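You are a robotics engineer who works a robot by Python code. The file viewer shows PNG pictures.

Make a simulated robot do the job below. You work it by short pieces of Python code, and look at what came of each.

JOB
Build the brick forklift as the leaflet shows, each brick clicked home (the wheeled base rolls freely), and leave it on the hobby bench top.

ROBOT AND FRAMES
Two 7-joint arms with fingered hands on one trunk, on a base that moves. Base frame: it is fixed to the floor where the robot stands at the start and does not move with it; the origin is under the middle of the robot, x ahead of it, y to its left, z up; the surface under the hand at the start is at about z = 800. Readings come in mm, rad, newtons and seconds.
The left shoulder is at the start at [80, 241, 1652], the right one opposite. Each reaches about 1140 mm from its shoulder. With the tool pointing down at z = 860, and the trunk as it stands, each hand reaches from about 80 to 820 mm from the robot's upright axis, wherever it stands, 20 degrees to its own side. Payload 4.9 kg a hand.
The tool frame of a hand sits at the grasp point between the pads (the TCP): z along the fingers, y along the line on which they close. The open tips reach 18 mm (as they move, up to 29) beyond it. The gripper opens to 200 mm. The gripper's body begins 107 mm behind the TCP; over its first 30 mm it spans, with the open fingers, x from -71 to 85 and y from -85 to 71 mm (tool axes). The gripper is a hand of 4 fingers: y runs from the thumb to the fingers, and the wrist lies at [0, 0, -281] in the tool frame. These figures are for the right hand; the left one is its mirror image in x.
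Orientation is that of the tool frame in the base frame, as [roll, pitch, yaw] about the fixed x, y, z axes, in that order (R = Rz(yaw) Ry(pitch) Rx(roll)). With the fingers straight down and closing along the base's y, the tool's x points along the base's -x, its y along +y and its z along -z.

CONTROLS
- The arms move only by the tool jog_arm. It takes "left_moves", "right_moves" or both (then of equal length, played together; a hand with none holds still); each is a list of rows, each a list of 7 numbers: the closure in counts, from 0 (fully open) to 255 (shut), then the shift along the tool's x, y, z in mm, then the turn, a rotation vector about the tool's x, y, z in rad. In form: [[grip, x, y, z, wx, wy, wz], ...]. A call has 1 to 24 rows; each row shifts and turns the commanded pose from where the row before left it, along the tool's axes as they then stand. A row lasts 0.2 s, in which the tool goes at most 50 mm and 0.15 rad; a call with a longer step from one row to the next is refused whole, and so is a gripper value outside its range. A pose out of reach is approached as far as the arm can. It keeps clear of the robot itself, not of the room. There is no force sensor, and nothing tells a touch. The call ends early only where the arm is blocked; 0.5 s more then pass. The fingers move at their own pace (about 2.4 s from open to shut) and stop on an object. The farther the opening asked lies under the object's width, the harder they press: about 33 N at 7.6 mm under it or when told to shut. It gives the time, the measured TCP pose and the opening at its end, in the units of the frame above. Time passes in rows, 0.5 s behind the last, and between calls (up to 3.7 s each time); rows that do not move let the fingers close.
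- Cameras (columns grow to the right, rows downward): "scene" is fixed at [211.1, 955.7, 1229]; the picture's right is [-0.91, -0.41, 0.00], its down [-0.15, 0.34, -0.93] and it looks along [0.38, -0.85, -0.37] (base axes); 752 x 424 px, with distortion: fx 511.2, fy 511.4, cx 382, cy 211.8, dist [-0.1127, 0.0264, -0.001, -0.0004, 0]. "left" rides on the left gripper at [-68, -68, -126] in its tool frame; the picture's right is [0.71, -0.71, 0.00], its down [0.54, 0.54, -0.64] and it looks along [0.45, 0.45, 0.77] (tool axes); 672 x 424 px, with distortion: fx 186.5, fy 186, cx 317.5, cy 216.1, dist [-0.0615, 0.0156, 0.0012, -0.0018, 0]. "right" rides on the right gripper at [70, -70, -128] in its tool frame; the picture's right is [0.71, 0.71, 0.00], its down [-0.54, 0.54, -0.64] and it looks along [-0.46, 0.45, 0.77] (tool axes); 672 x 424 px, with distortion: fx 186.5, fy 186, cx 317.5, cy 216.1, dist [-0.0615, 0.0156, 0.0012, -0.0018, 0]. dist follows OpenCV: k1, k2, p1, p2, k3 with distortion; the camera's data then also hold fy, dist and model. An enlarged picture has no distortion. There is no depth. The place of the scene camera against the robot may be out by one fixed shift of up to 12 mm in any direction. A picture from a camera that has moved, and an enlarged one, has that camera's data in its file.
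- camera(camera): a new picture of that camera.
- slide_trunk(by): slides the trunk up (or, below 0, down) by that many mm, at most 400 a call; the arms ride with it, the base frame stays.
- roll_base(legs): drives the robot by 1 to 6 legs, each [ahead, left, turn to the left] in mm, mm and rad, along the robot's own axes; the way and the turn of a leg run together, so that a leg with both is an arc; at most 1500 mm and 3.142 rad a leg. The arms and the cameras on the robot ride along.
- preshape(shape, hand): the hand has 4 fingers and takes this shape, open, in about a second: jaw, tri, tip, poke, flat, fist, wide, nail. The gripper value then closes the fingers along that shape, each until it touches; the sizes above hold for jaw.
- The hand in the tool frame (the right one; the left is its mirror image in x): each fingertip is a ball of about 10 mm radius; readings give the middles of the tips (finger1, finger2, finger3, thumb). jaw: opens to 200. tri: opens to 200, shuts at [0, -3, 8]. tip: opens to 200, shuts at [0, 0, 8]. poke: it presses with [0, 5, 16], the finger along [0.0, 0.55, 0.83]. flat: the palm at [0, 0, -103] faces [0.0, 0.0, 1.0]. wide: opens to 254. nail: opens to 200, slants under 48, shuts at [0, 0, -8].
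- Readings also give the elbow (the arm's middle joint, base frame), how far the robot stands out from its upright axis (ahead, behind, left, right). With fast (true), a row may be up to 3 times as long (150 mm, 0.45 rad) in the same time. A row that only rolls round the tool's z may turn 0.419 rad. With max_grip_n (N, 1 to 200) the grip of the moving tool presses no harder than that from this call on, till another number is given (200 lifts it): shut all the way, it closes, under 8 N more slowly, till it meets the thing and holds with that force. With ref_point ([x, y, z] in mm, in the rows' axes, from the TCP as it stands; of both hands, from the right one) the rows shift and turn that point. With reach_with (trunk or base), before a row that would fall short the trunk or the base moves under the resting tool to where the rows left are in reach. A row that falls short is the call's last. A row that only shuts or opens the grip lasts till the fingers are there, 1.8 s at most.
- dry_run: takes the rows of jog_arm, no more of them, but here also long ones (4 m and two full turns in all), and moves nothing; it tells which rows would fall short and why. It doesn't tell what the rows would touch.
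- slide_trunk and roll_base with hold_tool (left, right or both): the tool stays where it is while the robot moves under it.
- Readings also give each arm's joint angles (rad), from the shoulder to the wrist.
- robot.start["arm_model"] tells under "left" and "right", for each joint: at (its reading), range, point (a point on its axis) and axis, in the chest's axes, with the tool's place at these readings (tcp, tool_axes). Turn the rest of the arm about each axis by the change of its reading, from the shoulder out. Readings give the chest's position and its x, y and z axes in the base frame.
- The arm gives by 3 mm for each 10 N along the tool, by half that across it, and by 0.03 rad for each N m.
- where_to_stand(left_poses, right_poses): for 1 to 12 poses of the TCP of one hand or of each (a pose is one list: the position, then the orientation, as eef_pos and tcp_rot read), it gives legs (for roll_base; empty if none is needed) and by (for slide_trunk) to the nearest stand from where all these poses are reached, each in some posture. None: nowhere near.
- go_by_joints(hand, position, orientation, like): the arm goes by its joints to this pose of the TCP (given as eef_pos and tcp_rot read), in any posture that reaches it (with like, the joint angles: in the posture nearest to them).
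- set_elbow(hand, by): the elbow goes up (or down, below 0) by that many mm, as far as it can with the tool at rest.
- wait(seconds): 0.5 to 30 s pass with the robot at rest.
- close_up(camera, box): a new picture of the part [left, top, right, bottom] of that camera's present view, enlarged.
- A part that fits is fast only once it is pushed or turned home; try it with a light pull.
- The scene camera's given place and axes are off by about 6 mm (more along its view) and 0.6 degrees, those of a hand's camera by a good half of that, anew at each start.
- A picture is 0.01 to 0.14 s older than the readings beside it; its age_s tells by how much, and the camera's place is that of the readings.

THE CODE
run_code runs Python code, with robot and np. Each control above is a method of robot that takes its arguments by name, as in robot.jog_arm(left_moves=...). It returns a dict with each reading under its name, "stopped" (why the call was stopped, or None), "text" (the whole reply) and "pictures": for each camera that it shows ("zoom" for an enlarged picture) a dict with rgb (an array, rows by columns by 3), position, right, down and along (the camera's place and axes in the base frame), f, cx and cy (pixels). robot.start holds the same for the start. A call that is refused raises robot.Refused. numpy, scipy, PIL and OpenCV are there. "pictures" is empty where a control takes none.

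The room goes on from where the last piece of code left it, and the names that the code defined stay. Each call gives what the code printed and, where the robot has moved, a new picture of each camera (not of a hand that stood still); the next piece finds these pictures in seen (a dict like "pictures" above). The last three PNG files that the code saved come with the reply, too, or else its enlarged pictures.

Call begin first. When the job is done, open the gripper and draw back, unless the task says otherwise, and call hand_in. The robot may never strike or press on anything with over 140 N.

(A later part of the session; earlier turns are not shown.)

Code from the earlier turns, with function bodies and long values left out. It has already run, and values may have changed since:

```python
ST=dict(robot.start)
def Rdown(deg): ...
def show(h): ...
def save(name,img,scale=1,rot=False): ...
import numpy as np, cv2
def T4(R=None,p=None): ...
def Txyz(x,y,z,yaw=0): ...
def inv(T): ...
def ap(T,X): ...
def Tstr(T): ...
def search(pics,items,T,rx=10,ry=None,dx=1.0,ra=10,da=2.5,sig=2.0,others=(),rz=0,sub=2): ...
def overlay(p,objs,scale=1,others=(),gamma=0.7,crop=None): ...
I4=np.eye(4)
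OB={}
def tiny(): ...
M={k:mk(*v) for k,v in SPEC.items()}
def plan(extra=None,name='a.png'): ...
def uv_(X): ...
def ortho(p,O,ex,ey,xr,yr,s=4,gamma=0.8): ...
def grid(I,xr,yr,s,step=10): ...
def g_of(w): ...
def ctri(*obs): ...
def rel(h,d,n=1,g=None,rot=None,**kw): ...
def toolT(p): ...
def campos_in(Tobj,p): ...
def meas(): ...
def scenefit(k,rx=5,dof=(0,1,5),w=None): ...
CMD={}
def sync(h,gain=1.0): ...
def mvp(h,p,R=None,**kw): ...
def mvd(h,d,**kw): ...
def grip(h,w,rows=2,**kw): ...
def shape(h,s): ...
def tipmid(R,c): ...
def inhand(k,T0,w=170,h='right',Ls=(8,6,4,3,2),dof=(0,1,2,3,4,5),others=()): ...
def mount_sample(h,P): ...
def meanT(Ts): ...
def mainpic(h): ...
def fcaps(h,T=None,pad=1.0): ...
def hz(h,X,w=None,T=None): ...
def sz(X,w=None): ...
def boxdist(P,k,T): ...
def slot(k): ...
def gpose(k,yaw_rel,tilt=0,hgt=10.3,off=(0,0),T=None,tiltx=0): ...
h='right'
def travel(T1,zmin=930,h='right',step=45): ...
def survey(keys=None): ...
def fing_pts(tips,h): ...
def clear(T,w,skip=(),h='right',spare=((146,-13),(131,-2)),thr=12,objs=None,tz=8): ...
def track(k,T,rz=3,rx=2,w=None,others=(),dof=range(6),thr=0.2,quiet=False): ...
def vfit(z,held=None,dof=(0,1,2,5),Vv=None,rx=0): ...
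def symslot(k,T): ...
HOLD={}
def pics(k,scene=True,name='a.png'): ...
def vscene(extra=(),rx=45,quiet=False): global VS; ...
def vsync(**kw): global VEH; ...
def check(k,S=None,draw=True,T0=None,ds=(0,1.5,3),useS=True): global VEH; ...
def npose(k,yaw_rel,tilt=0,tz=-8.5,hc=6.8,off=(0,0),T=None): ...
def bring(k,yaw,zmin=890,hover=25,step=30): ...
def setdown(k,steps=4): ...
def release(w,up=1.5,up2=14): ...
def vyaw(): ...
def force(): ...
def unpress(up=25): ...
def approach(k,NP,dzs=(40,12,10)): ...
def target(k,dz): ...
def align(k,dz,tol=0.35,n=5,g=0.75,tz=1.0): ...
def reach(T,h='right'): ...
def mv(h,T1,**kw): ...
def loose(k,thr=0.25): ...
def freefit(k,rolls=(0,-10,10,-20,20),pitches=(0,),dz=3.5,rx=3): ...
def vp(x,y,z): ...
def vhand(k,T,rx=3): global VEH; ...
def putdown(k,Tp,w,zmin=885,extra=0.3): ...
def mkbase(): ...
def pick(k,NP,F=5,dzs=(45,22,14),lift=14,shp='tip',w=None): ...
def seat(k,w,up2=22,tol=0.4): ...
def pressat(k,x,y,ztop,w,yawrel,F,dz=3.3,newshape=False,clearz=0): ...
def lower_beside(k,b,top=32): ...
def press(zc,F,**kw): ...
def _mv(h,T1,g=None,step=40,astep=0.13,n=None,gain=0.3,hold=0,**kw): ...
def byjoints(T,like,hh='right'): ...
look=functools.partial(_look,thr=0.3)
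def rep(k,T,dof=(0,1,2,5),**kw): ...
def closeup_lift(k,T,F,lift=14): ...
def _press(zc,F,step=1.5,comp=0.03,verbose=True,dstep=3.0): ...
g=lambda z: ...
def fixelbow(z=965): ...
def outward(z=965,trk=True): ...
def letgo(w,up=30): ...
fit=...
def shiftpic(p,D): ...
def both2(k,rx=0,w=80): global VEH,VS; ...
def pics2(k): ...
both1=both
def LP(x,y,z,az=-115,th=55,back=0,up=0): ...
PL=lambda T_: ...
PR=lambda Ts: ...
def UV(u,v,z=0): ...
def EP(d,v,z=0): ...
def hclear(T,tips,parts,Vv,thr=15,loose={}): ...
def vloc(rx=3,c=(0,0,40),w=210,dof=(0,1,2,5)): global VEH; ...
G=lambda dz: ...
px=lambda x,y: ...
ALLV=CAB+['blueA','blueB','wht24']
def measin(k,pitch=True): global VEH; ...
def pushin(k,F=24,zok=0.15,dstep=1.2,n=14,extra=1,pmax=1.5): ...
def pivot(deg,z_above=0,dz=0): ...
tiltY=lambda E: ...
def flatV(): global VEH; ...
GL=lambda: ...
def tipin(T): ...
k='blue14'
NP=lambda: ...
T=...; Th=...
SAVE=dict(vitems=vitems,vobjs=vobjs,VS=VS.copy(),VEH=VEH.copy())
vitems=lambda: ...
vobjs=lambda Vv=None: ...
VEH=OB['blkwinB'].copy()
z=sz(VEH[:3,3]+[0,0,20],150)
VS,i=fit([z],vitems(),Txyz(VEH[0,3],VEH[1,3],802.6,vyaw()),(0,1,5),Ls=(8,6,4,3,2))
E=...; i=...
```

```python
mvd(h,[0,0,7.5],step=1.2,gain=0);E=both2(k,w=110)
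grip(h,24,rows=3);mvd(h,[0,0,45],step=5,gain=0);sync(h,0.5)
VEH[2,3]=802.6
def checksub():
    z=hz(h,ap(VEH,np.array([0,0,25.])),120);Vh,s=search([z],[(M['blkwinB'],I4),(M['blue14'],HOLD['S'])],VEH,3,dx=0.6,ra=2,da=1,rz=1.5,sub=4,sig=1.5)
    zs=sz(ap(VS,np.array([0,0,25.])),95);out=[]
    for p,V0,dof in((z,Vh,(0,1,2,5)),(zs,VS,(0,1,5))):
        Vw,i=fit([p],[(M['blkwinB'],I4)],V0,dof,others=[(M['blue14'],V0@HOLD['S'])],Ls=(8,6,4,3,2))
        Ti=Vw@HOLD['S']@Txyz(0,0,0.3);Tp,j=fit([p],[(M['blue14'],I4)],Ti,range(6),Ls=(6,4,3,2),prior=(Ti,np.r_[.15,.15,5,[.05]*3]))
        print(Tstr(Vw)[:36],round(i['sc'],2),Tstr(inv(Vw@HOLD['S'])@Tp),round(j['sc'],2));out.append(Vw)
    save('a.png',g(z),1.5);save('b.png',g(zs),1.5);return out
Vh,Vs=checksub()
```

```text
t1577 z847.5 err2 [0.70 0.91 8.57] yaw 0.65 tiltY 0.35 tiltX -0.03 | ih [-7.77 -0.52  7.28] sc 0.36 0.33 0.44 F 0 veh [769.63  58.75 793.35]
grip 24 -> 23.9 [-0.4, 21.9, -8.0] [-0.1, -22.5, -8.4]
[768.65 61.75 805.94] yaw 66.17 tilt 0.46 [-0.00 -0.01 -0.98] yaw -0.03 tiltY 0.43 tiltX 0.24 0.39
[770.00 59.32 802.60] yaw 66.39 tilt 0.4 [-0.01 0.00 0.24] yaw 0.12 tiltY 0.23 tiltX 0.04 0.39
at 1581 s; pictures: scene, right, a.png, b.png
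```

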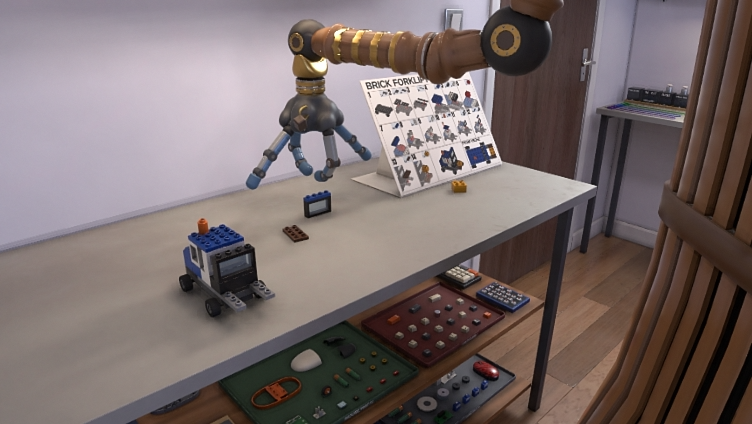

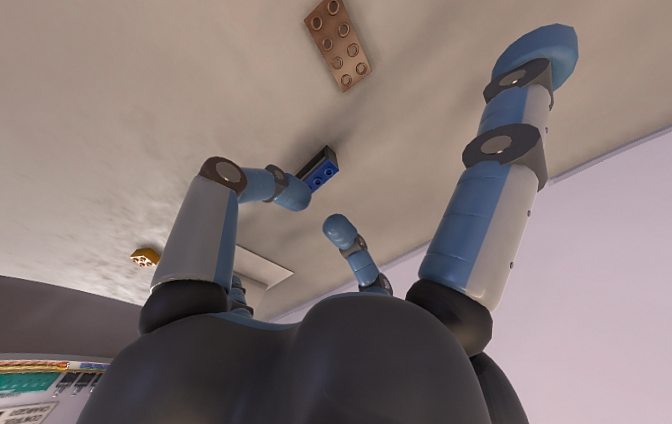

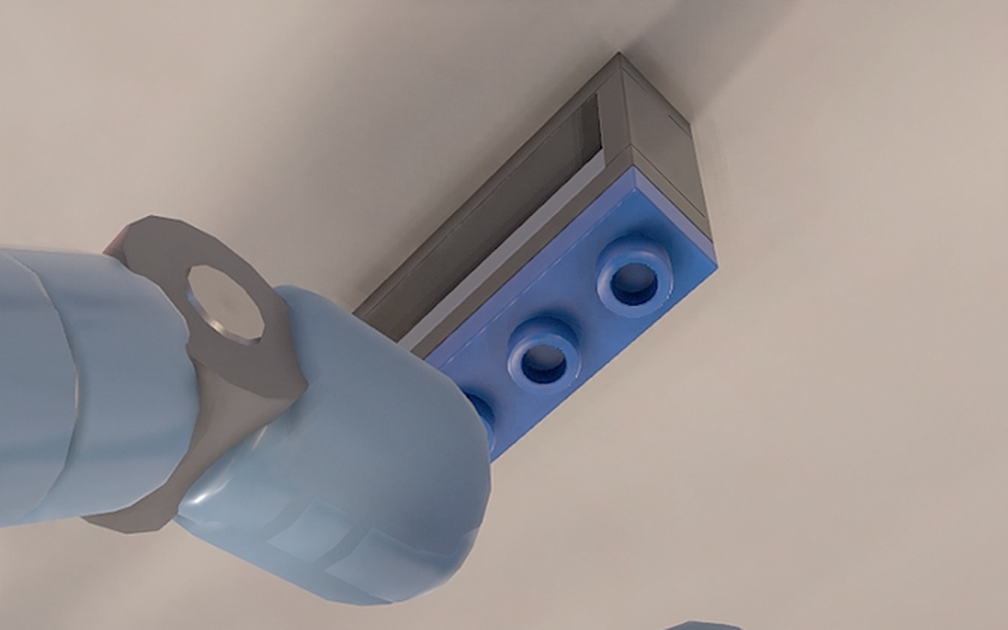

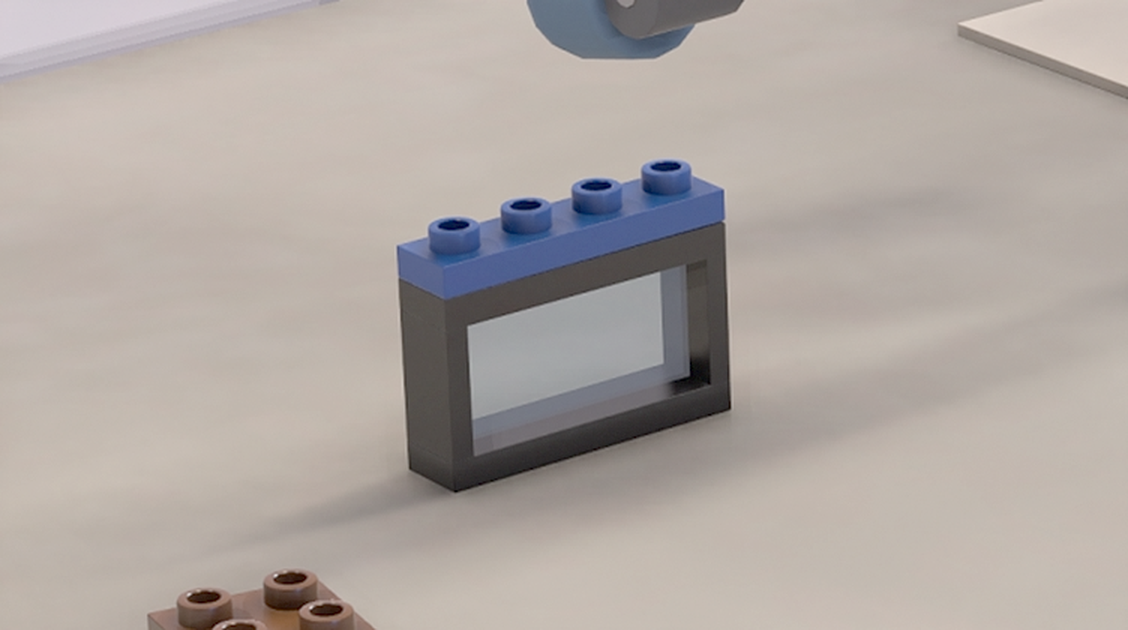

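```python
VEH=Txyz(769.3,59.8,802.8,66.3)
def subloc():
    global VEH
    z=hz(h,ap(VEH,np.array([0,0,30.])),130);its=[(M['blkwinB'],I4),(M['blue14'],HOLD['S'])]
    T,s=search([z],its,VEH,2.4,dx=0.6,ra=0,rz=1.5,sub=4,sig=1.5);T,i=fit([z],its,T,(0,1,2,5),Ls=(8,6,4,3,2));VEH=T
    print('sub',Tstr(T)[:36],round(i['sc'],2),'tcp',ap(inv(T),CMD[h][:3,3]),'F',round(force()));return z
GS=lambda dz:T4(Rdown(vyaw()-180),ap(VEH,np.array([-24,0,38.4+6.7+dz])))
mv(h,GS(20),step=8);subloc()
mv(h,GS(8),step=4,gain=0);subloc()
mv(h,GS(0),step=3,gain=0);subloc()
c=ap(inv(VEH),CMD[h][:3,3])
if abs(c[1])>0.5 or abs(c[0]+24)>1: mv(h,GS(0),step=3,gain=0);subloc()
grip(h,0,rows=4,max_grip_n=4.5);subloc()
for i in range(7):
    mvd(h,[0,0,-1.5],step=1.5,gain=0);print(round(force()))
    if force()>18: break
z=subloc()
mvd(h,[0,0,max(0,force()*0.3-0.5)],step=1.2,gain=0);grip(h,24,rows=3);mvd(h,[0,0,45],step=5,gain=0);sync(h,0.5)
VEH[2,3]=802.8;Vh,Vs=checksub()
```

```text
sub [769.69 60.50 802.65] yaw 66.38 tilt 0.45 tcp [-24.59   0.22  65.1 ] F -1
sub [768.57 61.12 801.92] yaw 66.18 tilt 0.46 tcp [-24.12  -1.35  53.83] F 1
sub [768.81 60.99 802.72] yaw 65.95 tilt 0.45 tcp [-23.98   0.17  44.31] F -4
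grip 0 -> 2.5 [0.7, 11.1, -8.4] [0.5, -11.3, -7.7]
sub [768.85 60.85 801.30] yaw 65.95 tilt 0.42 tcp [-23.86   0.27  45.72] F -3
1
5
18
22
sub [768.55 61.13 797.55] yaw 65.81 tilt 0.45 tcp [-24.    -0.18  43.47] F 22
grip 24 -> 24.0 [-0.2, 22.0, -8.5] [0.7, -22.6, -7.9]
[770.09 60.90 802.07] yaw 66.08 tilt 0.53 [-0.02 0.02 0.46] yaw -0.04 tiltY -0.09 tiltX -0.53 0.47
[770.11 59.12 802.60] yaw 66.63 tilt 0.37 [-0.01 0.01 0.11] yaw -0.22 tiltY -0.19 tiltX -0.05 0.39
at 1594 s; pictures: scene, right, a.png, b.png
```

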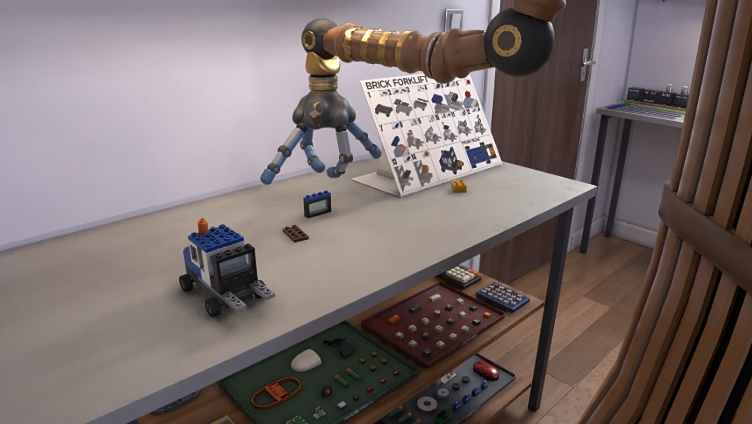

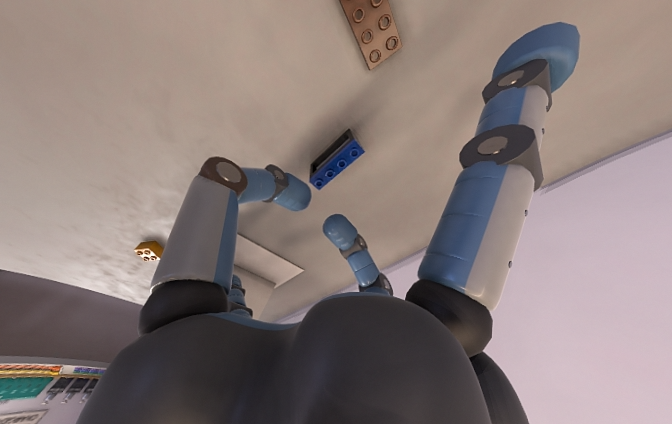

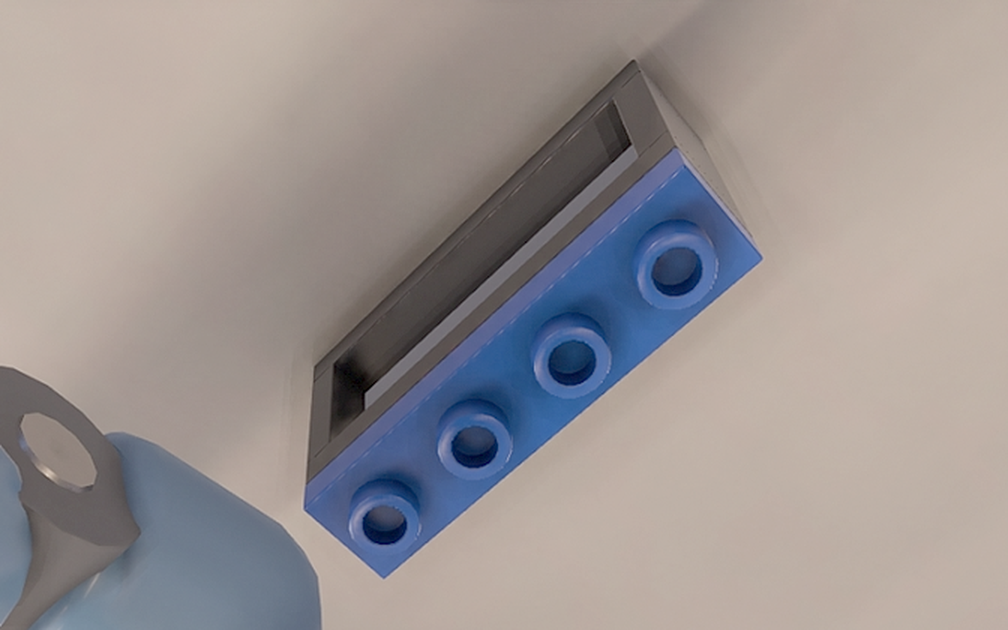

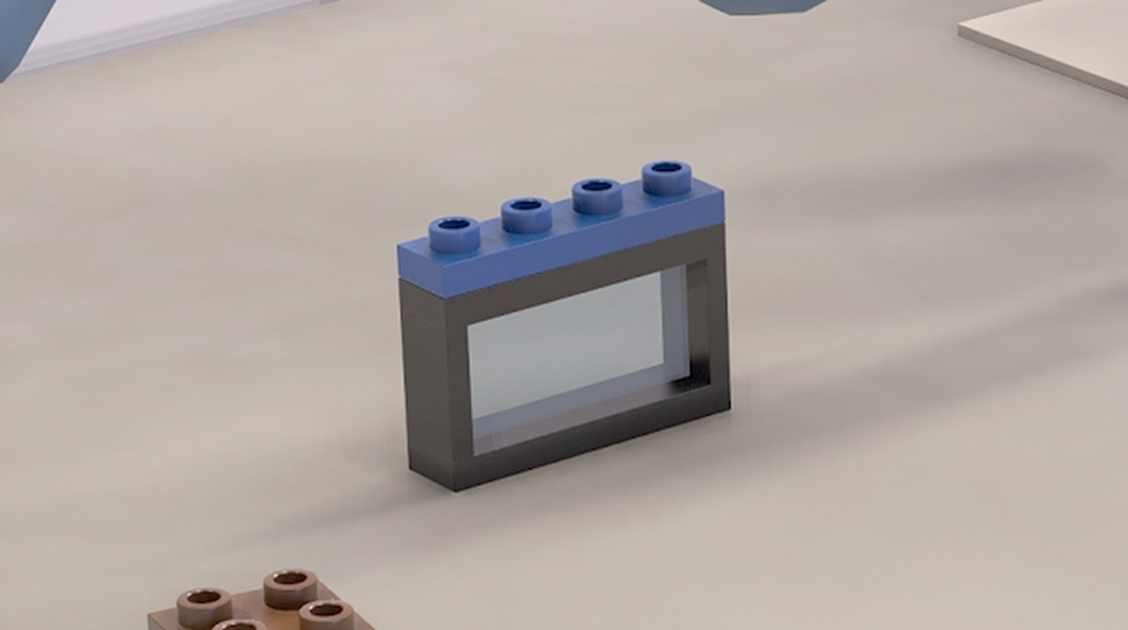

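```python
VEH=Txyz(769.5,60.5,802.6,66.1)
mvd(h,[0,0,935-CMD[h][2,3]],step=15);mvp(h,[765,62,935],Rdown(-24),step=20,astep=0.14);shape(h,'tip');grip(h,28.5,rows=4,max_grip_n=200)
GS=lambda dz:T4(Rdown(vyaw()-90),ap(VEH,np.array([0,0,66.3+dz])))
subloc();mv(h,GS(18),step=10);subloc();mv(h,GS(7),step=4,gain=0);subloc();mv(h,GS(2.5),step=3,gain=0);subloc()
for i in range(3):
    c=ap(inv(VEH),CMD[h][:3,3])
    if abs(c[1])<0.4 and abs(c[0])<0.8: break
    mvd(h,-VEH[:3,:3]@np.r_[c[:2],0]*0.75,gain=0);subloc()
press(GS(0)[2,3],36);unpress(up=30);VEH[2,3]=802.6;grip(h,78)
Vh,Vs=checksub()
```

```text
grip 28.5 -> 29.3 [0.0, 23.4, 7.0] [0.0, -24.3, 8.1]
sub [770.28 58.55 802.71] yaw 66.27 tilt 0.51 tcp [  0.8    6.15 131.84] F 3
sub [770.78 59.28 802.38] yaw 66.47 tilt 0.49 tcp [-0.79  0.62 84.87] F 2
sub [769.91 59.31 802.83] yaw 66.13 tilt 0.49 tcp [ 0.34 -0.81 72.84] F 3
sub [770.07 59.70 802.39] yaw 65.84 tilt 0.51 tcp [-0.43 -0.01 69.24] F 2
tips under load [-0.1, 23.2, 7.6] [-0.6, -22.5, 8.5]
press (dz,F): [(-0.2, 0), (-0.5, 9), (-1.0, 17), (-1.8, 24), (-1.6, 35)]
grip 78 -> 78.4 [0.3, 48.6, 7.6] [0.3, -49.9, 7.8]
[770.75 60.03 800.14] yaw 66.24 tilt 0.55 [-0.02 0.00 0.83] yaw -0.04 tiltY -0.83 tiltX -0.39 0.49
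[770.39 58.65 802.60] yaw 66.58 tilt 0.38 [-0.01 0.01 0.08] yaw -0.28 tiltY -0.17 tiltX -0.04 0.39
at 1616 s; pictures: scene, right, a.png, b.png
```

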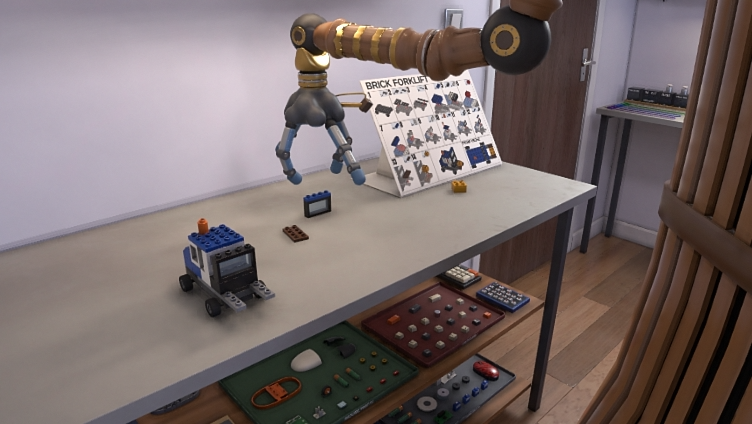

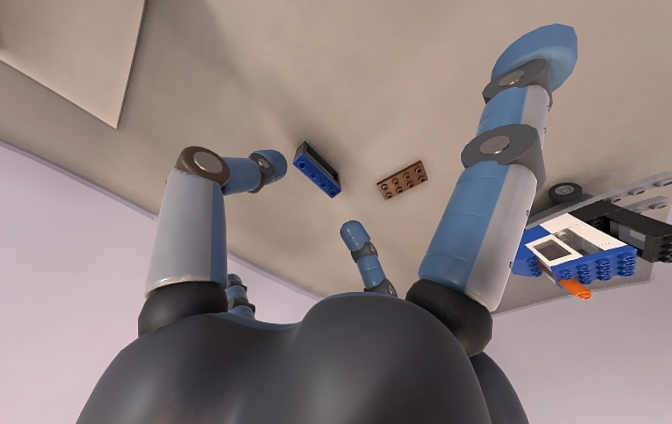

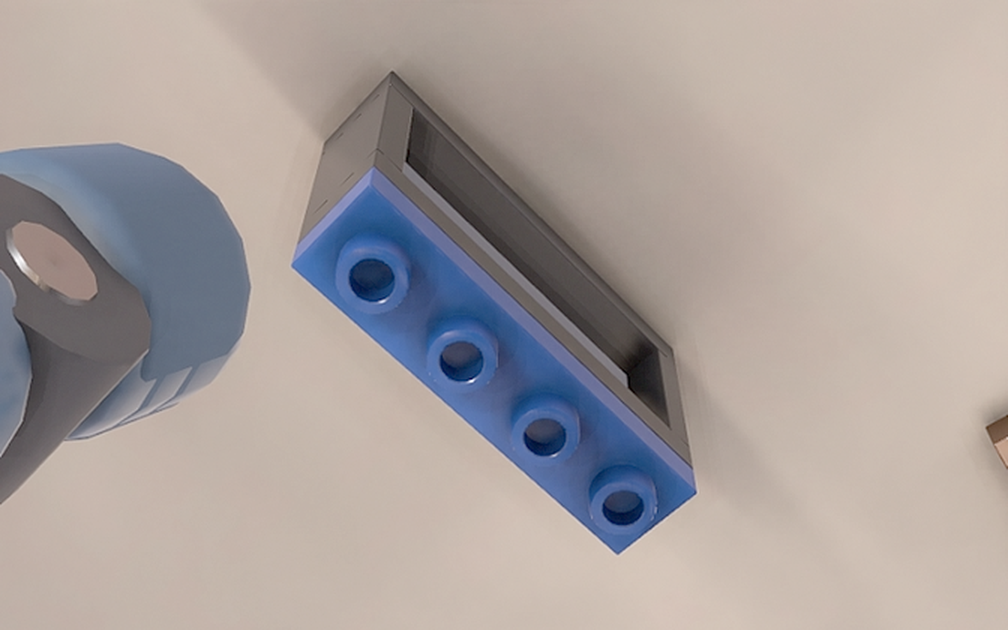

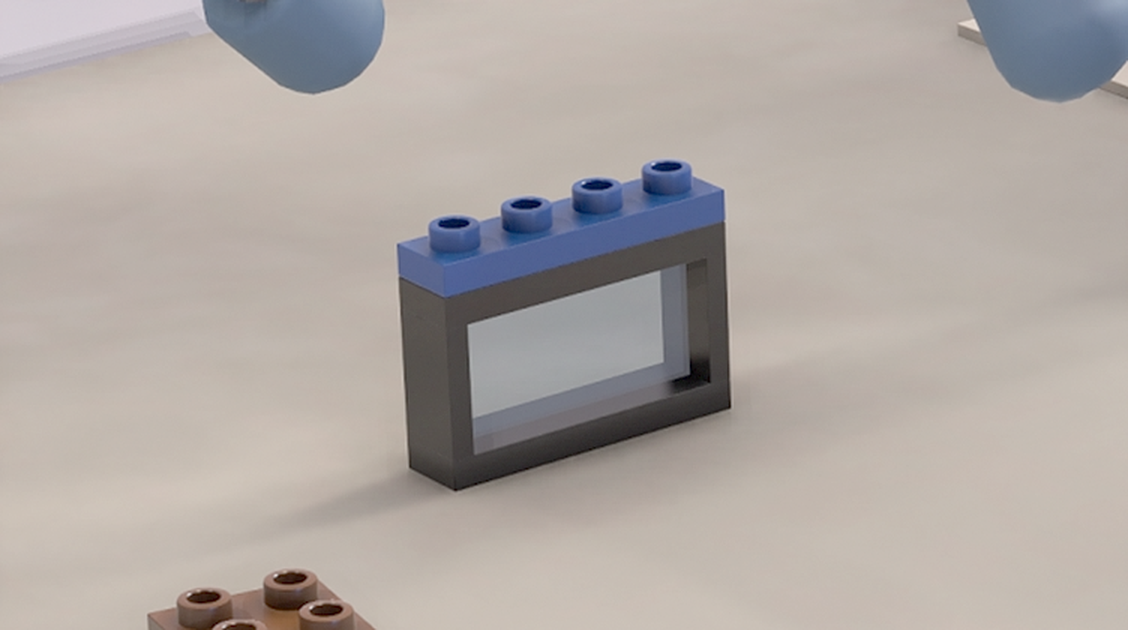

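```python
import copy
TB=Txyz(770.2,59.5,802.6,66.3)
vitems=SAVE['vitems'];vobjs=SAVE['vobjs'];VS=SAVE['VS'].copy();both=both1;vsync()
print(M['blue14'].cyl[:2],M['blue14'].studs[:2])
a,b=M['blkwinB'],M['blue14'];M['blkwinB0']=a;m=copy.deepcopy(a);dz=np.array([0,0,38.4])
keep=a.X[:,2]<a.H+0.05
m.X=np.vstack([a.X[keep],b.X+dz]);m.T=np.vstack([a.T[keep],b.T]);m.K=np.r_[np.array(a.K)[keep],np.array(b.K)]
m.poly=list(a.poly)+[(N_,d_+N_@dz) for N_,d_ in b.poly];m.H=38.4+b.H
print(type(a.cyl),len(a.cyl))
```

```text
scene veh [731.73 422.29 834.80] yaw 157.69 tilt moved [-0.05 -0.03] 0.45
[[-24.     0.     6.04  10.24   4.61]
 [ -8.     0.     6.04  10.24   4.61]] [[-24.   0.]
 [ -8.   0.]]
<class 'numpy.ndarray'> 4
at 1616 s; pictures: 3710_zoom.png
```

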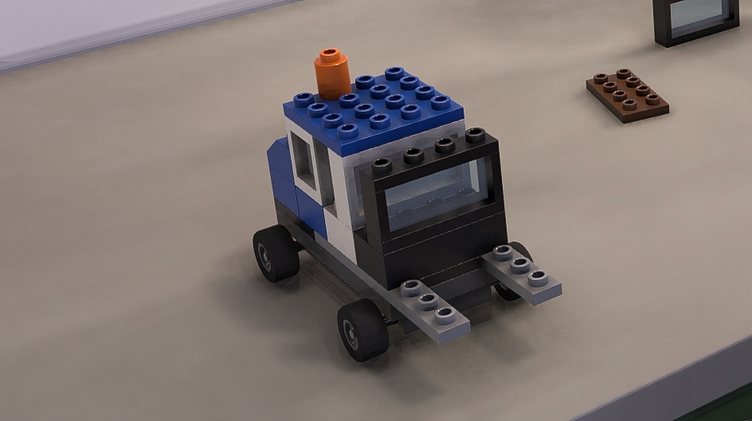

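```python
m.cyl=b.cyl+np.array([0,0,38.4,38.4,0]);M['blkwinB']=m
k='blkwinB';OB[k]=TB;OB.pop('blue14')
T=gpose(k,-270,10,14,T=VEH@slot(k));o={}
for s_,z_ in((115,7),(130,-2),(146,-13)):
    for a_,b_ in hclear(T,[[s_,0,z_],[0,40,8],[-s_,0,z_],[0,-40,8]],ALLV,VEH,thr=20).items(): o[a_]=min(o.get(a_,99),b_)
print(o,np.round(T[:3,:3],2),ap(inv(VEH),ap(T,np.array([-116,0,6.]))))
NP=lambda:gpose(k,-90,10,14,(0,-0.8))
print(np.round(NP()[:3,:3],2),clear(NP(),78,(k,),spare=((146,-13),),thr=20), ap(OB[k],np.array([0,-1.,0]))-OB[k][:3,3])
for dz in(55,32,16):
    mv(h,T4(None,[0,0,dz])@NP(),step=8,astep=0.08,gain=0.3 if dz>40 else 0);z,T=look(k,dof=(0,1,2,5),rx=3);OB[k]=T
mv(h,NP(),step=4,gain=0);z,T=rep(k,T);OB[k]=T;print(tipin(T))
for i in range(4):
    c=tipin(T)-[0,-0.8,14]
    if abs(c[1])<0.3 and abs(c[0])<0.8: break
    mvd(h,-T[:3,:3]@np.r_[c[:2],0]*0.75,gain=0);z,T=rep(k,T);OB[k]=T;print(tipin(T),force())
save('a.png',np.hstack([overlay(z,[(M[k],T,(255,255,0))])[:420],g(sz(T[:3,3]+[0,0,25],330))]))
```

```text
{'f:wwin4': 16.8, 'f:blue44': 15.1, 's-:slope': -0.3, 's-:wwinA': 19.3, 's-:wwinB': 19.3, 's-:blue44': 15.0, 's-:orange': 15.0, 's-:blueB': 18.9, 't:wwin4': 16.8, 't:blue44': 15.1} [[-0.91  0.38 -0.16]
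 [ 0.37  0.93  0.07]
 [ 0.17  0.   -0.98]] [-58.58   0.    60.13]
[[-0.9   0.4  -0.16]
 [ 0.4   0.92  0.07]
 [ 0.17  0.   -0.98]] {'s-:table': -1.1} [ 0.92 -0.4   0.  ]
blkwinB [770.99 59.13 802.78] yaw 66.31 tiltY 0.00 tiltX 0.00 | tool [12.08 0.27 -75.94] yaw 90.11 tiltY -0.08 tiltX -10.03 0.47
blkwinB [769.64 59.29 802.44] yaw 66.42 tiltY 0.00 tiltX 0.00 | tool [5.98 -0.40 -54.00] yaw 90.10 tiltY 0.02 tiltX -10.00 0.41
blkwinB [770.51 58.01 802.47] yaw 65.97 tiltY 0.00 tiltX 0.00 | tool [5.72 -0.83 -37.43] yaw 89.56 tiltY -0.08 tiltX -10.00 0.4
824.3 in tool [0.68 0.91 -21.62] yaw 90.06 tiltY 0.01 tiltX -10.00 [0.3, 48.6, 7.6] [0.3, -49.9, 7.8] 78.5
[-0.91 -1.7  13.53]
824.3 in tool [1.45 0.70 -21.93] yaw 90.08 tiltY 0.01 tiltX -10.00 [0.3, 48.6, 7.6] [0.3, -49.9, 7.8] 78.5
[-0.7  -0.99 13.97] -1.4933846590505104
at 1621 s; pictures: scene, right, a.png
```

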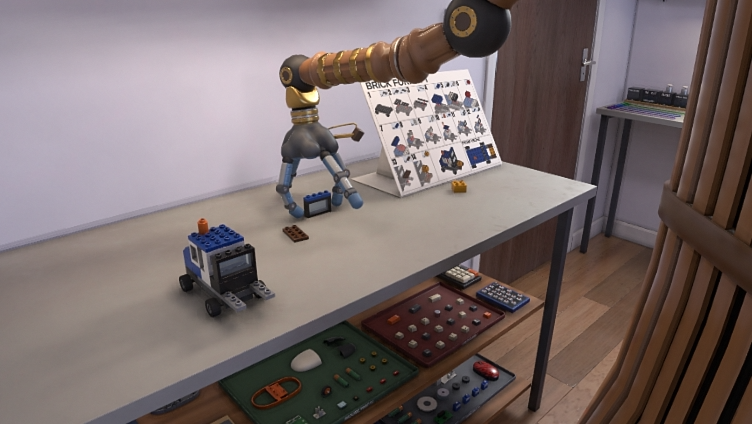

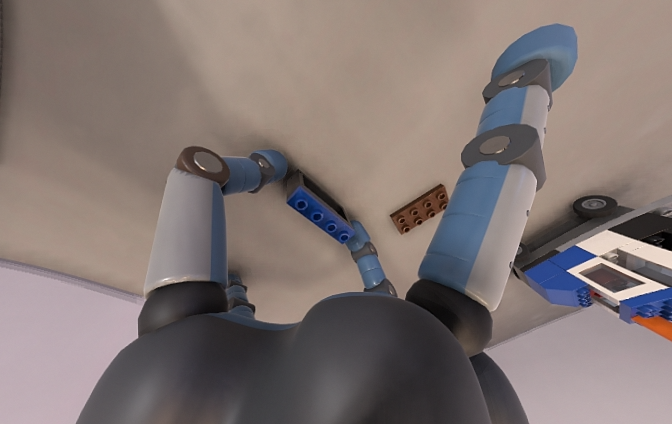

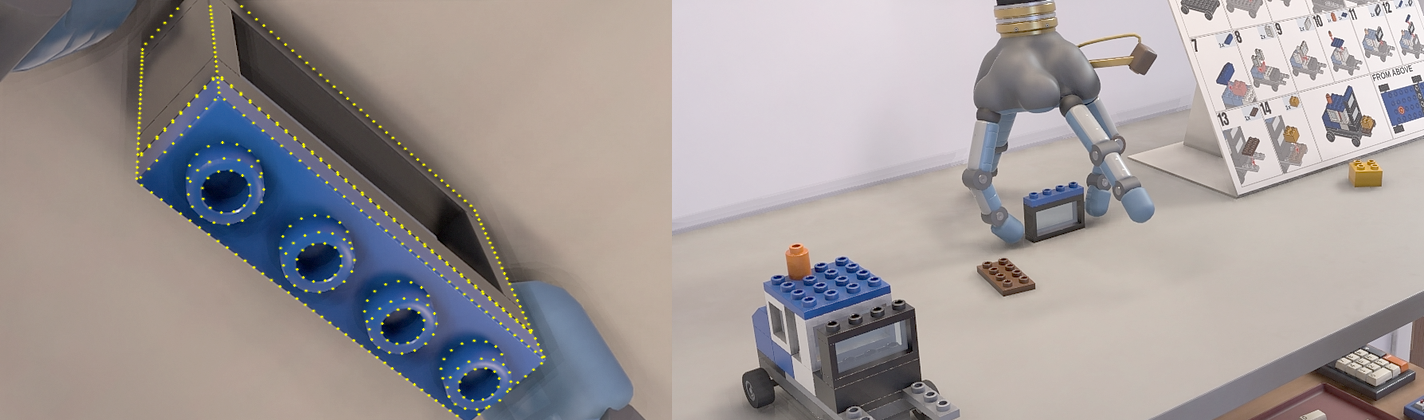

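```python
closeup_lift(k,T,4,lift=16)
grip(h,0,rows=3,max_grip_n=22);z,T=track(k,CMD[h]@HOLD['T']);HOLD['T']=inv(CMD[h])@T;print(tipin(T),Tstr(T))
mvd(h,[0,0,135],step=15)
mvp(h,[720,250,985],step=25);show(h)
E=bring(k,-22,zmin=985,hover=40,step=20)
align(k,20,1.0,1);align(k,11,0.7,2);align(k,7,0.6,2);pics(k)
```

```text
grip 0 -> 61.0 [0.3, 41.1, 7.8] [0.1, -38.4, 8.1]
t1622.9 z824.3 blkwinB in tool [1.80 1.53 -21.80] yaw 90.27 tiltY 0.22 tiltX -10.39 0.41 61.0
t1624.1 z840.3 blkwinB in tool [3.18 2.05 -21.88] yaw 90.48 tiltY -0.14 tiltX -12.04 0.46 61.0
[[125.9, -0.3, 1.3], [0.3, 41.1, 7.8], [-134.5, -0.7, -2.7], [0.1, -38.4, 8.1]]
grip 0 -> 60.0 [-0.5, 40.1, 7.1] [-0.2, -37.2, 7.8]
t1625.2 z840.3 blkwinB in tool [3.16 1.85 -21.15] yaw 90.31 tiltY -0.67 tiltX -12.06 0.46 60.0
[-1.68  0.35 13.54] [772.42 59.93 818.97] yaw 66.16 tiltY -0.71 tiltX -2.06
right [721.  250.5 985.8] [ -0.09   9.97 -23.93] open 60.0 q [ 0.15  0.2   0.08  1.65  0.09 -1.98 -0.92] t 1629.6
scene veh [731.70 422.27 834.80] yaw 157.69 tilt moved [0.02 0.03] 0.44
right [678.7 440.9 961.3] [ -0.78  12.03 -22.67] open 59.8 q [-0.1   0.28 -0.04  1.46  0.18 -1.87 -0.57] t 1633.5
scene veh [731.70 422.27 834.80] yaw 157.69 tilt moved [0. 0.] 0.45
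t1634 z960.3 err(veh axes) [0.63 -0.06 40.55] yaw -0.11 tiltY 0.01 tiltX 0.06 | inhand [-3.28  1.78 21.15] veh [729.99 421.15 834.05] 0.39 59.8
t1635 z939.7 err(veh axes) [-1.36 0.73 19.96] yaw 0.02 tiltY -0.02 tiltX -0.08 | inhand [-3.26  1.88 21.21] veh [729.04 422.5  834.05] 0.41 59.8
t1636 z930.8 err(veh axes) [1.10 1.54 11.16] yaw 0.64 tiltY -0.14 tiltX -0.11 | inhand [-2.85  1.89 21.18] veh [730.28 423.66 834.  ] 0.39 59.8
t1636 z930.7 err(veh axes) [0.08 -0.26 11.67] yaw 0.09 tiltY -0.05 tiltX -0.03 | inhand [-2.83  1.9  21.1 ] veh [729.87 423.17 833.45] 0.39 59.8
t1637 z926.0 err(veh axes) [-0.54 -0.87 6.19] yaw -0.02 tiltY 0.01 tiltX 0.05 | inhand [-2.84  1.85 21.08] veh [729.02 422.5  834.28] 0.38 59.8
t1638 z926.6 err(veh axes) [-0.40 0.24 6.51] yaw -0.87 tiltY 0.21 tiltX 0.16 | inhand [-3.41  1.85 21.1 ] veh [729.46 422.8  834.44] 0.39 59.8
at 1638 s; pictures: scene, right, a.png
```

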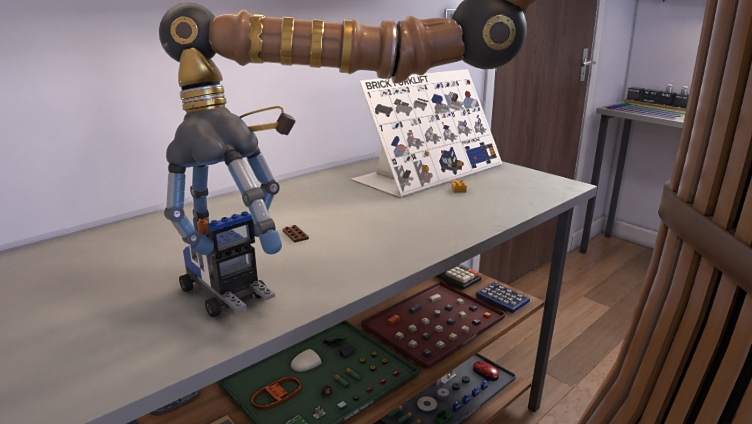

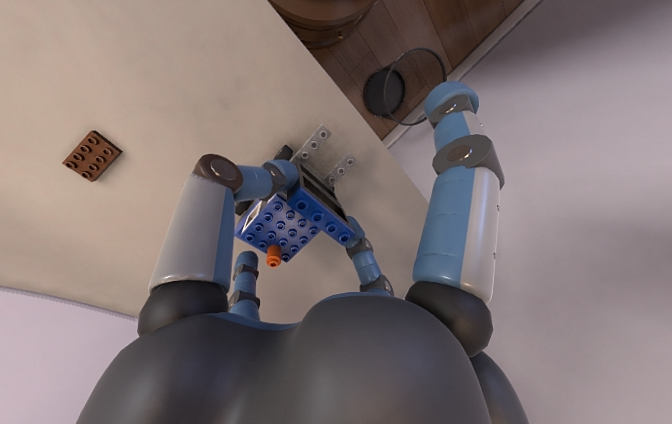

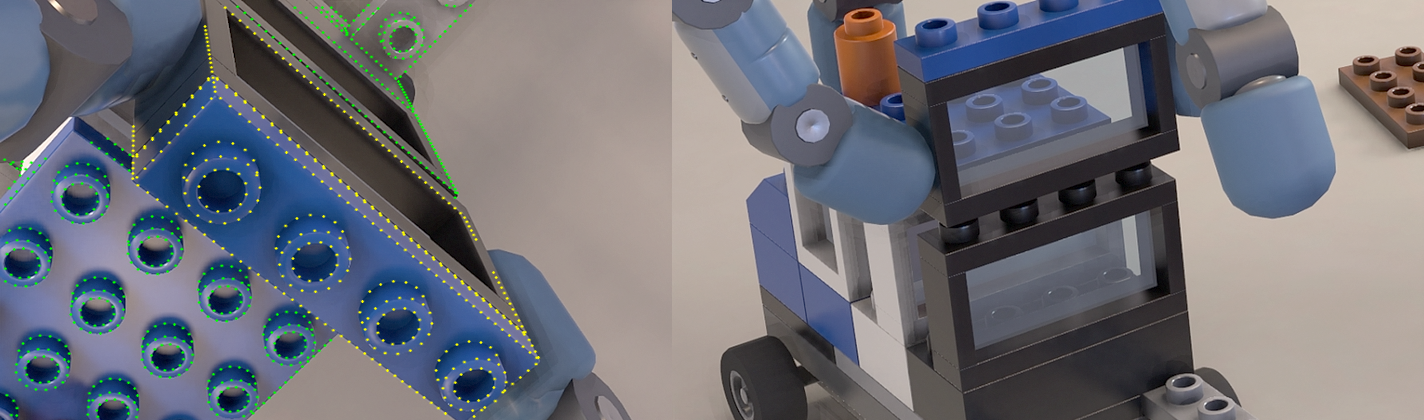

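```python
align(k,5.3,0.35,5);setdown(k,4);E=HOLD['E']
assert np.hypot(*E[:2,3])<0.8
print(tipin(HOLD['z'][2]),np.round(HOLD['S'][:3,:3]))
pivot(-1.2);E,top=measin(k)
E,top=pushin(k,F=25,dstep=1.1,zok=0.45,extra=0,pmax=4.5);pics(k)
print('rear spare in veh',ap(inv(VEH),ap(CMD[h],np.array(ST[h+'_fingertips'][2]))))
```

```text
t1638 z925.4 err(veh axes) [0.37 0.21 5.61] yaw 0.11 tiltY 0.03 tiltX 0.10 | inhand [-3.4   1.73 21.09] veh [729.79 422.67 834.13] 0.39 59.8
t1638 z925.2 err(veh axes) [0.34 0.27 5.64] yaw 0.17 tiltY 0.01 tiltX 0.01 | inhand [-3.4   1.74 21.09] veh [730.06 422.65 833.87] 0.38 59.8
t1639 z924.9 err(veh axes) [-0.63 -0.19 4.88] yaw 0.16 tiltY 0.00 tiltX 0.01 | inhand [-3.4   1.73 21.09] veh [729.25 422.57 834.38] 0.41 59.8
t1640 z925.2 err(veh axes) [0.66 0.93 5.87] yaw 0.05 tiltY 0.04 tiltX 0.53 | inhand [-3.2   1.03 20.61] veh [729.98 422.45 834.24] 0.39 59.8
t1640 z924.8 err(veh axes) [-0.84 -0.28 4.68] yaw -0.44 tiltY -0.05 tiltX -0.47 | inhand [-3.36  1.79 20.99] veh [729.42 423.52 834.59] 0.41 59.8
t1640 z923.8 err(veh axes) [-0.80 -0.38 4.93] yaw -0.44 tiltY -0.03 tiltX -0.40 | inhand [-3.41  1.73 21.1 ] veh [728.8  423.4  833.22] 0.42 59.8
t1641 z922.8 err(veh axes) [0.55 -0.08 3.66] yaw 0.27 tiltY -0.01 tiltX -0.75 | inhand [-3.02  1.87 21.14] veh [729.25 423.41 833.54] 0.41 59.8
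t1641 z921.8 err(veh axes) [0.63 -0.04 3.71] yaw 0.29 tiltY 0.83 tiltX -0.74 | inhand [-2.98  1.8  20.7 ] veh [729.71 423.16 832.92] 0.41 60.3
[-1.58  0.07 13.07] [[-0.  1.  0.]
 [-1. -0.  0.]
 [ 0.  0.  1.]]
t1642 blkwinB [0.02 0.03 3.80] yaw 0.31 tiltY 0.47 tiltX -0.83 top [0.39 0.68] sc 0.4 0.42 F 5 pitch -0.23 veh [729.51 423.37 832.42] ih [-3.63  1.84 20.75]
t1642 blkwinB [0.03 0.03 3.74] yaw 0.37 tiltY 0.91 tiltX -0.80 top [0.73 0.66] sc 0.4 0.42 F 8 pitch -0.22 veh [729.54 423.3  831.5 ] ih [-3.64  1.76 20.63]
t1643 blkwinB [0.03 -0.01 3.60] yaw -0.13 tiltY 2.02 tiltX -0.74 top [1.6  0.56] sc 0.39 0.42 F 10 pitch -0.20 veh [729.97 422.82 830.76] ih [-4.14  1.6  20.31]
t1644 blkwinB [0.03 -0.01 3.64] yaw -0.24 tiltY 2.16 tiltX -0.66 top [1.71 0.5 ] sc 0.4 0.43 F 13 pitch -0.22 veh [730.06 422.83 829.84] ih [-4.19  1.67 20.05]
t1644 blkwinB [0.02 -0.01 3.65] yaw -0.27 tiltY 2.21 tiltX -0.63 top [1.74 0.47] sc 0.4 0.43 F 16 pitch -0.24 veh [730.04 422.83 828.82] ih [-4.17  1.63 19.94]
t1644 blkwinB [0.03 -0.01 3.64] yaw -0.27 tiltY 2.28 tiltX -0.64 top [1.8  0.48] sc 0.39 0.43 F 19 pitch -0.25 veh [730.07 422.83 827.98] ih [-4.13  1.64 19.69]
t1645 blkwinB [0.03 -0.01 3.56] yaw -0.26 tiltY 2.60 tiltX -0.70 top [2.05 0.53] sc 0.4 0.43 F 26 pitch -0.25 veh [730.06 422.68 827.16] ih [-4.13  1.52 19.47]
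rear spare in veh [-56.54   1.62  54.57]
at 1645 s; pictures: scene, right, a.png
```

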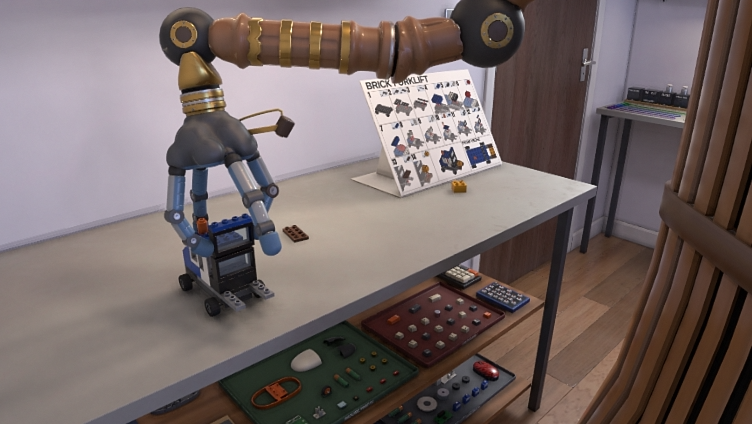

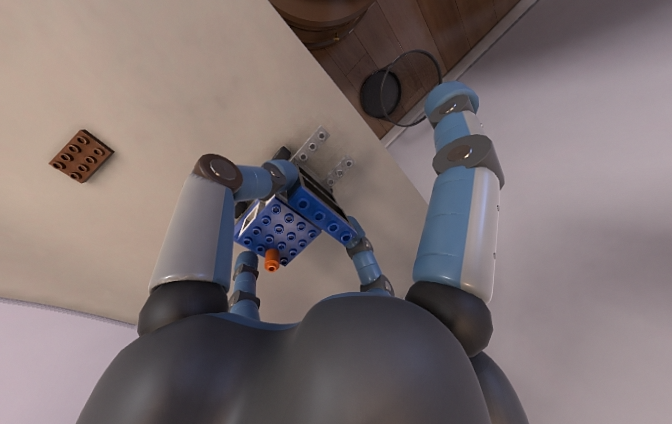

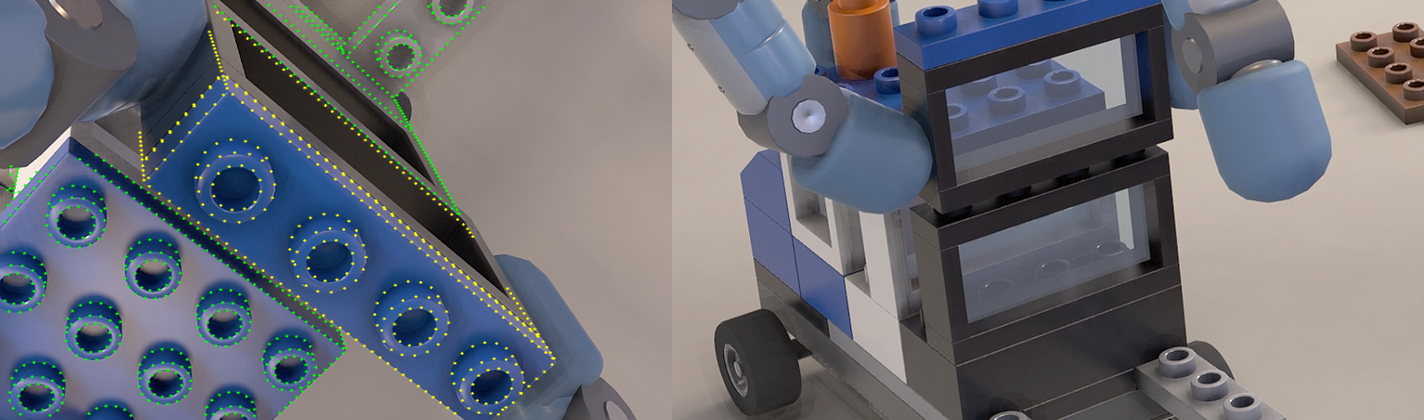

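```python
flatV();E=both2(k,w=120);pics2(k)
zs=sz(ap(VS,np.array([56,0,66.])),75);save('b.png',g(zs),1.6)
zh=hz(h,vp(-56,0,50),80);save('c.png',g(zh),1.2)
```

```text
t1645 z915.2 err2 [0.73 0.80 4.18] yaw -0.32 tiltY 1.52 tiltX -0.12 | ih [-3.31  0.72 19.21] sc 0.41 0.41 0.45 F 26 veh [730.28 422.55 827.24]
at 1645 s; pictures: a.png, b.png, c.png
```

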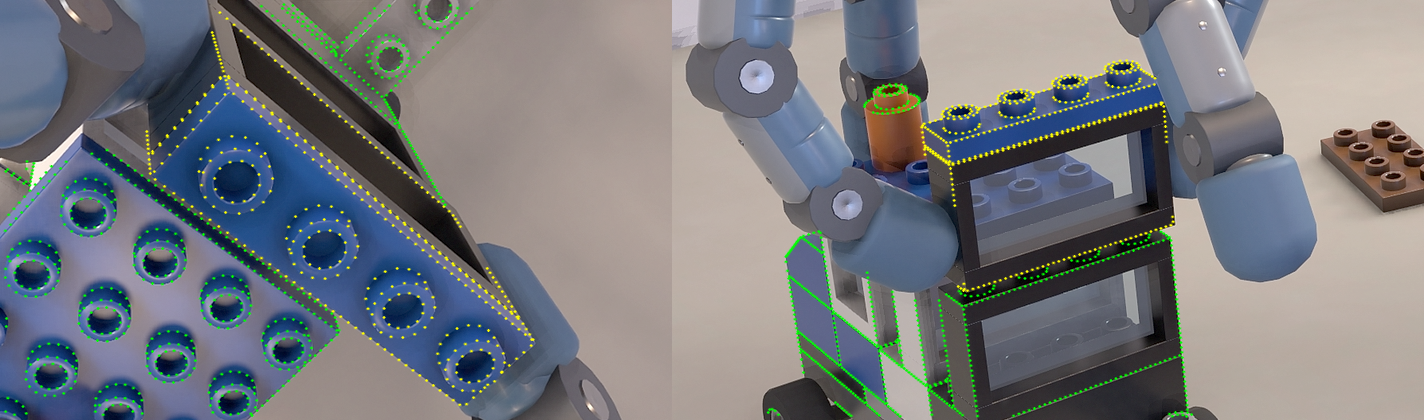

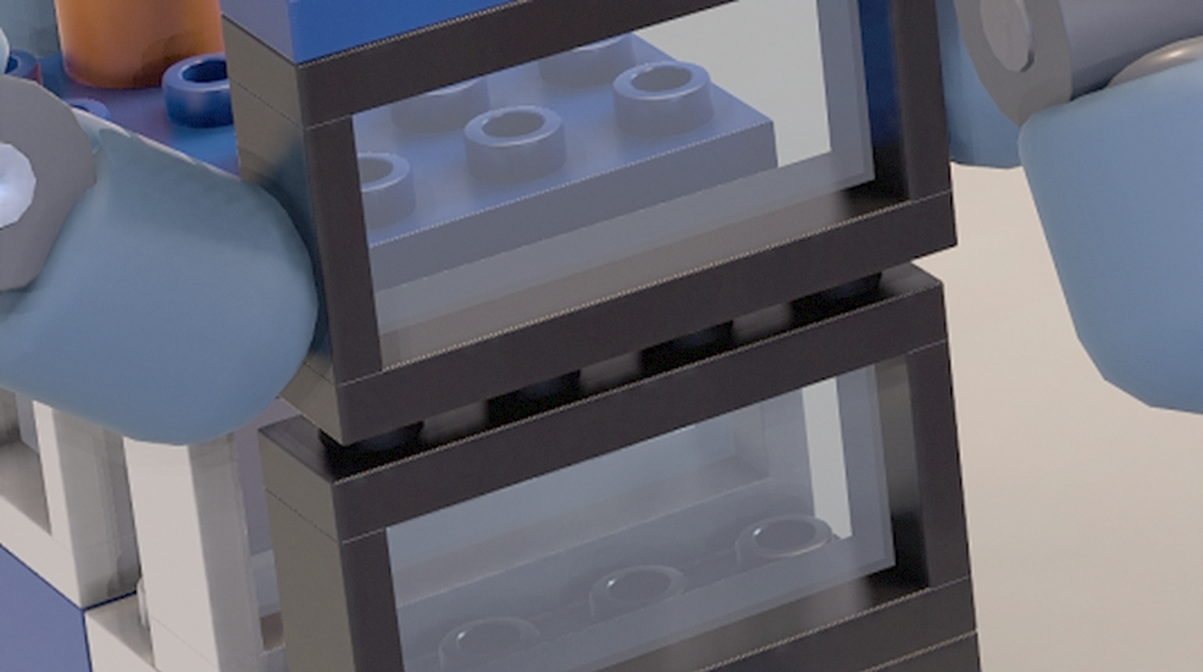

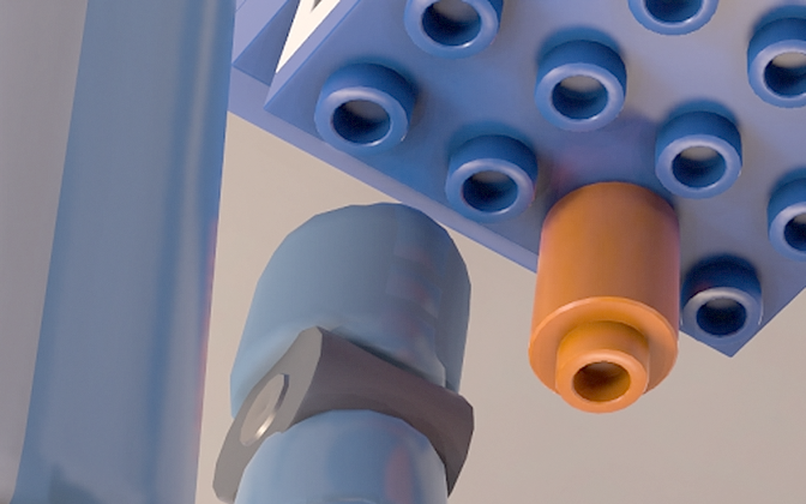

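```python
both=lambda k,rx=0,**kw:both2(k,rx=rx,w=120)
mvd(h,[0,0,7],step=1.2,gain=0);VEH[2,3]=833.8;E=both(k,rx=2.4)
mvd(h,[0,0,3],step=1.2,gain=0);E=both(k)
align(k,5.6,0.3,6,g=0.6);setdown(k,4);E=HOLD['E'];pics2(k)
```

```text
t1647 z922.2 err2 [0.41 1.34 4.41] yaw -0.84 tiltY -0.07 tiltX 0.02 | ih [-3.43  0.8  20.  ] sc 0.43 0.40 0.46 F 1 veh [730.15 423.27 833.21]
t1648 z925.2 err2 [-0.23 1.11 6.39] yaw -0.75 tiltY -0.45 tiltX 0.14 | ih [-3.42  0.81 20.21] sc 0.42 0.40 0.47 F 3 veh [729.41 423.3  834.03]
t1648 z924.4 err2 [0.02 -0.65 6.09] yaw 0.14 tiltY 0.03 tiltX 0.07 | ih [-3.3   0.55 19.91] sc 0.40 0.38 0.47 F 0 veh [728.99 422.34 833.87]
t1649 z924.1 err2 [0.08 -0.30 6.24] yaw 0.77 tiltY -0.14 tiltX 0.19 | ih [-2.91  0.66 20.08] sc 0.40 0.38 0.47 F 2 veh [728.67 422.46 833.34]
t1649 z923.7 err2 [0.72 0.91 5.44] yaw 0.32 tiltY -0.09 tiltX 0.12 | ih [-2.91  0.75 20.15] sc 0.42 0.40 0.47 F 3 veh [729.71 423.21 833.68]
t1650 z923.8 err2 [-0.33 -0.53 5.12] yaw -0.12 tiltY 0.01 tiltX -0.06 | ih [-2.95  0.77 20.17] sc 0.41 0.39 0.47 F 1 veh [728.95 422.9  834.08]
t1650 z924.1 err2 [0.22 -0.68 5.46] yaw -0.17 tiltY 0.00 tiltX -0.07 | ih [-2.99  0.85 20.24] sc 0.37 0.38 0.47 F 1 veh [729.21 422.56 833.94]
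t1651 z924.2 err2 [0.21 -0.13 5.83] yaw 0.31 tiltY 0.00 tiltX -0.00 | ih [-2.95  0.77 20.17] sc 0.36 0.38 0.47 F 2 veh [729.19 422.23 833.74]
t1651 z923.2 err2 [-0.14 0.15 4.46] yaw 0.40 tiltY 0.08 tiltX -0.01 | ih [-2.95  0.83 20.15] sc 0.36 0.38 0.46 F -3 veh [728.96 422.62 834.12]
t1652 z922.2 err2 [0.07 0.11 4.31] yaw 0.42 tiltY 1.11 tiltX 0.05 | ih [-3.1   1.02 20.04] sc 0.37 0.38 0.46 F 4 veh [729.39 422.62 833.35]
at 1652 s; pictures: scene, a.png
```

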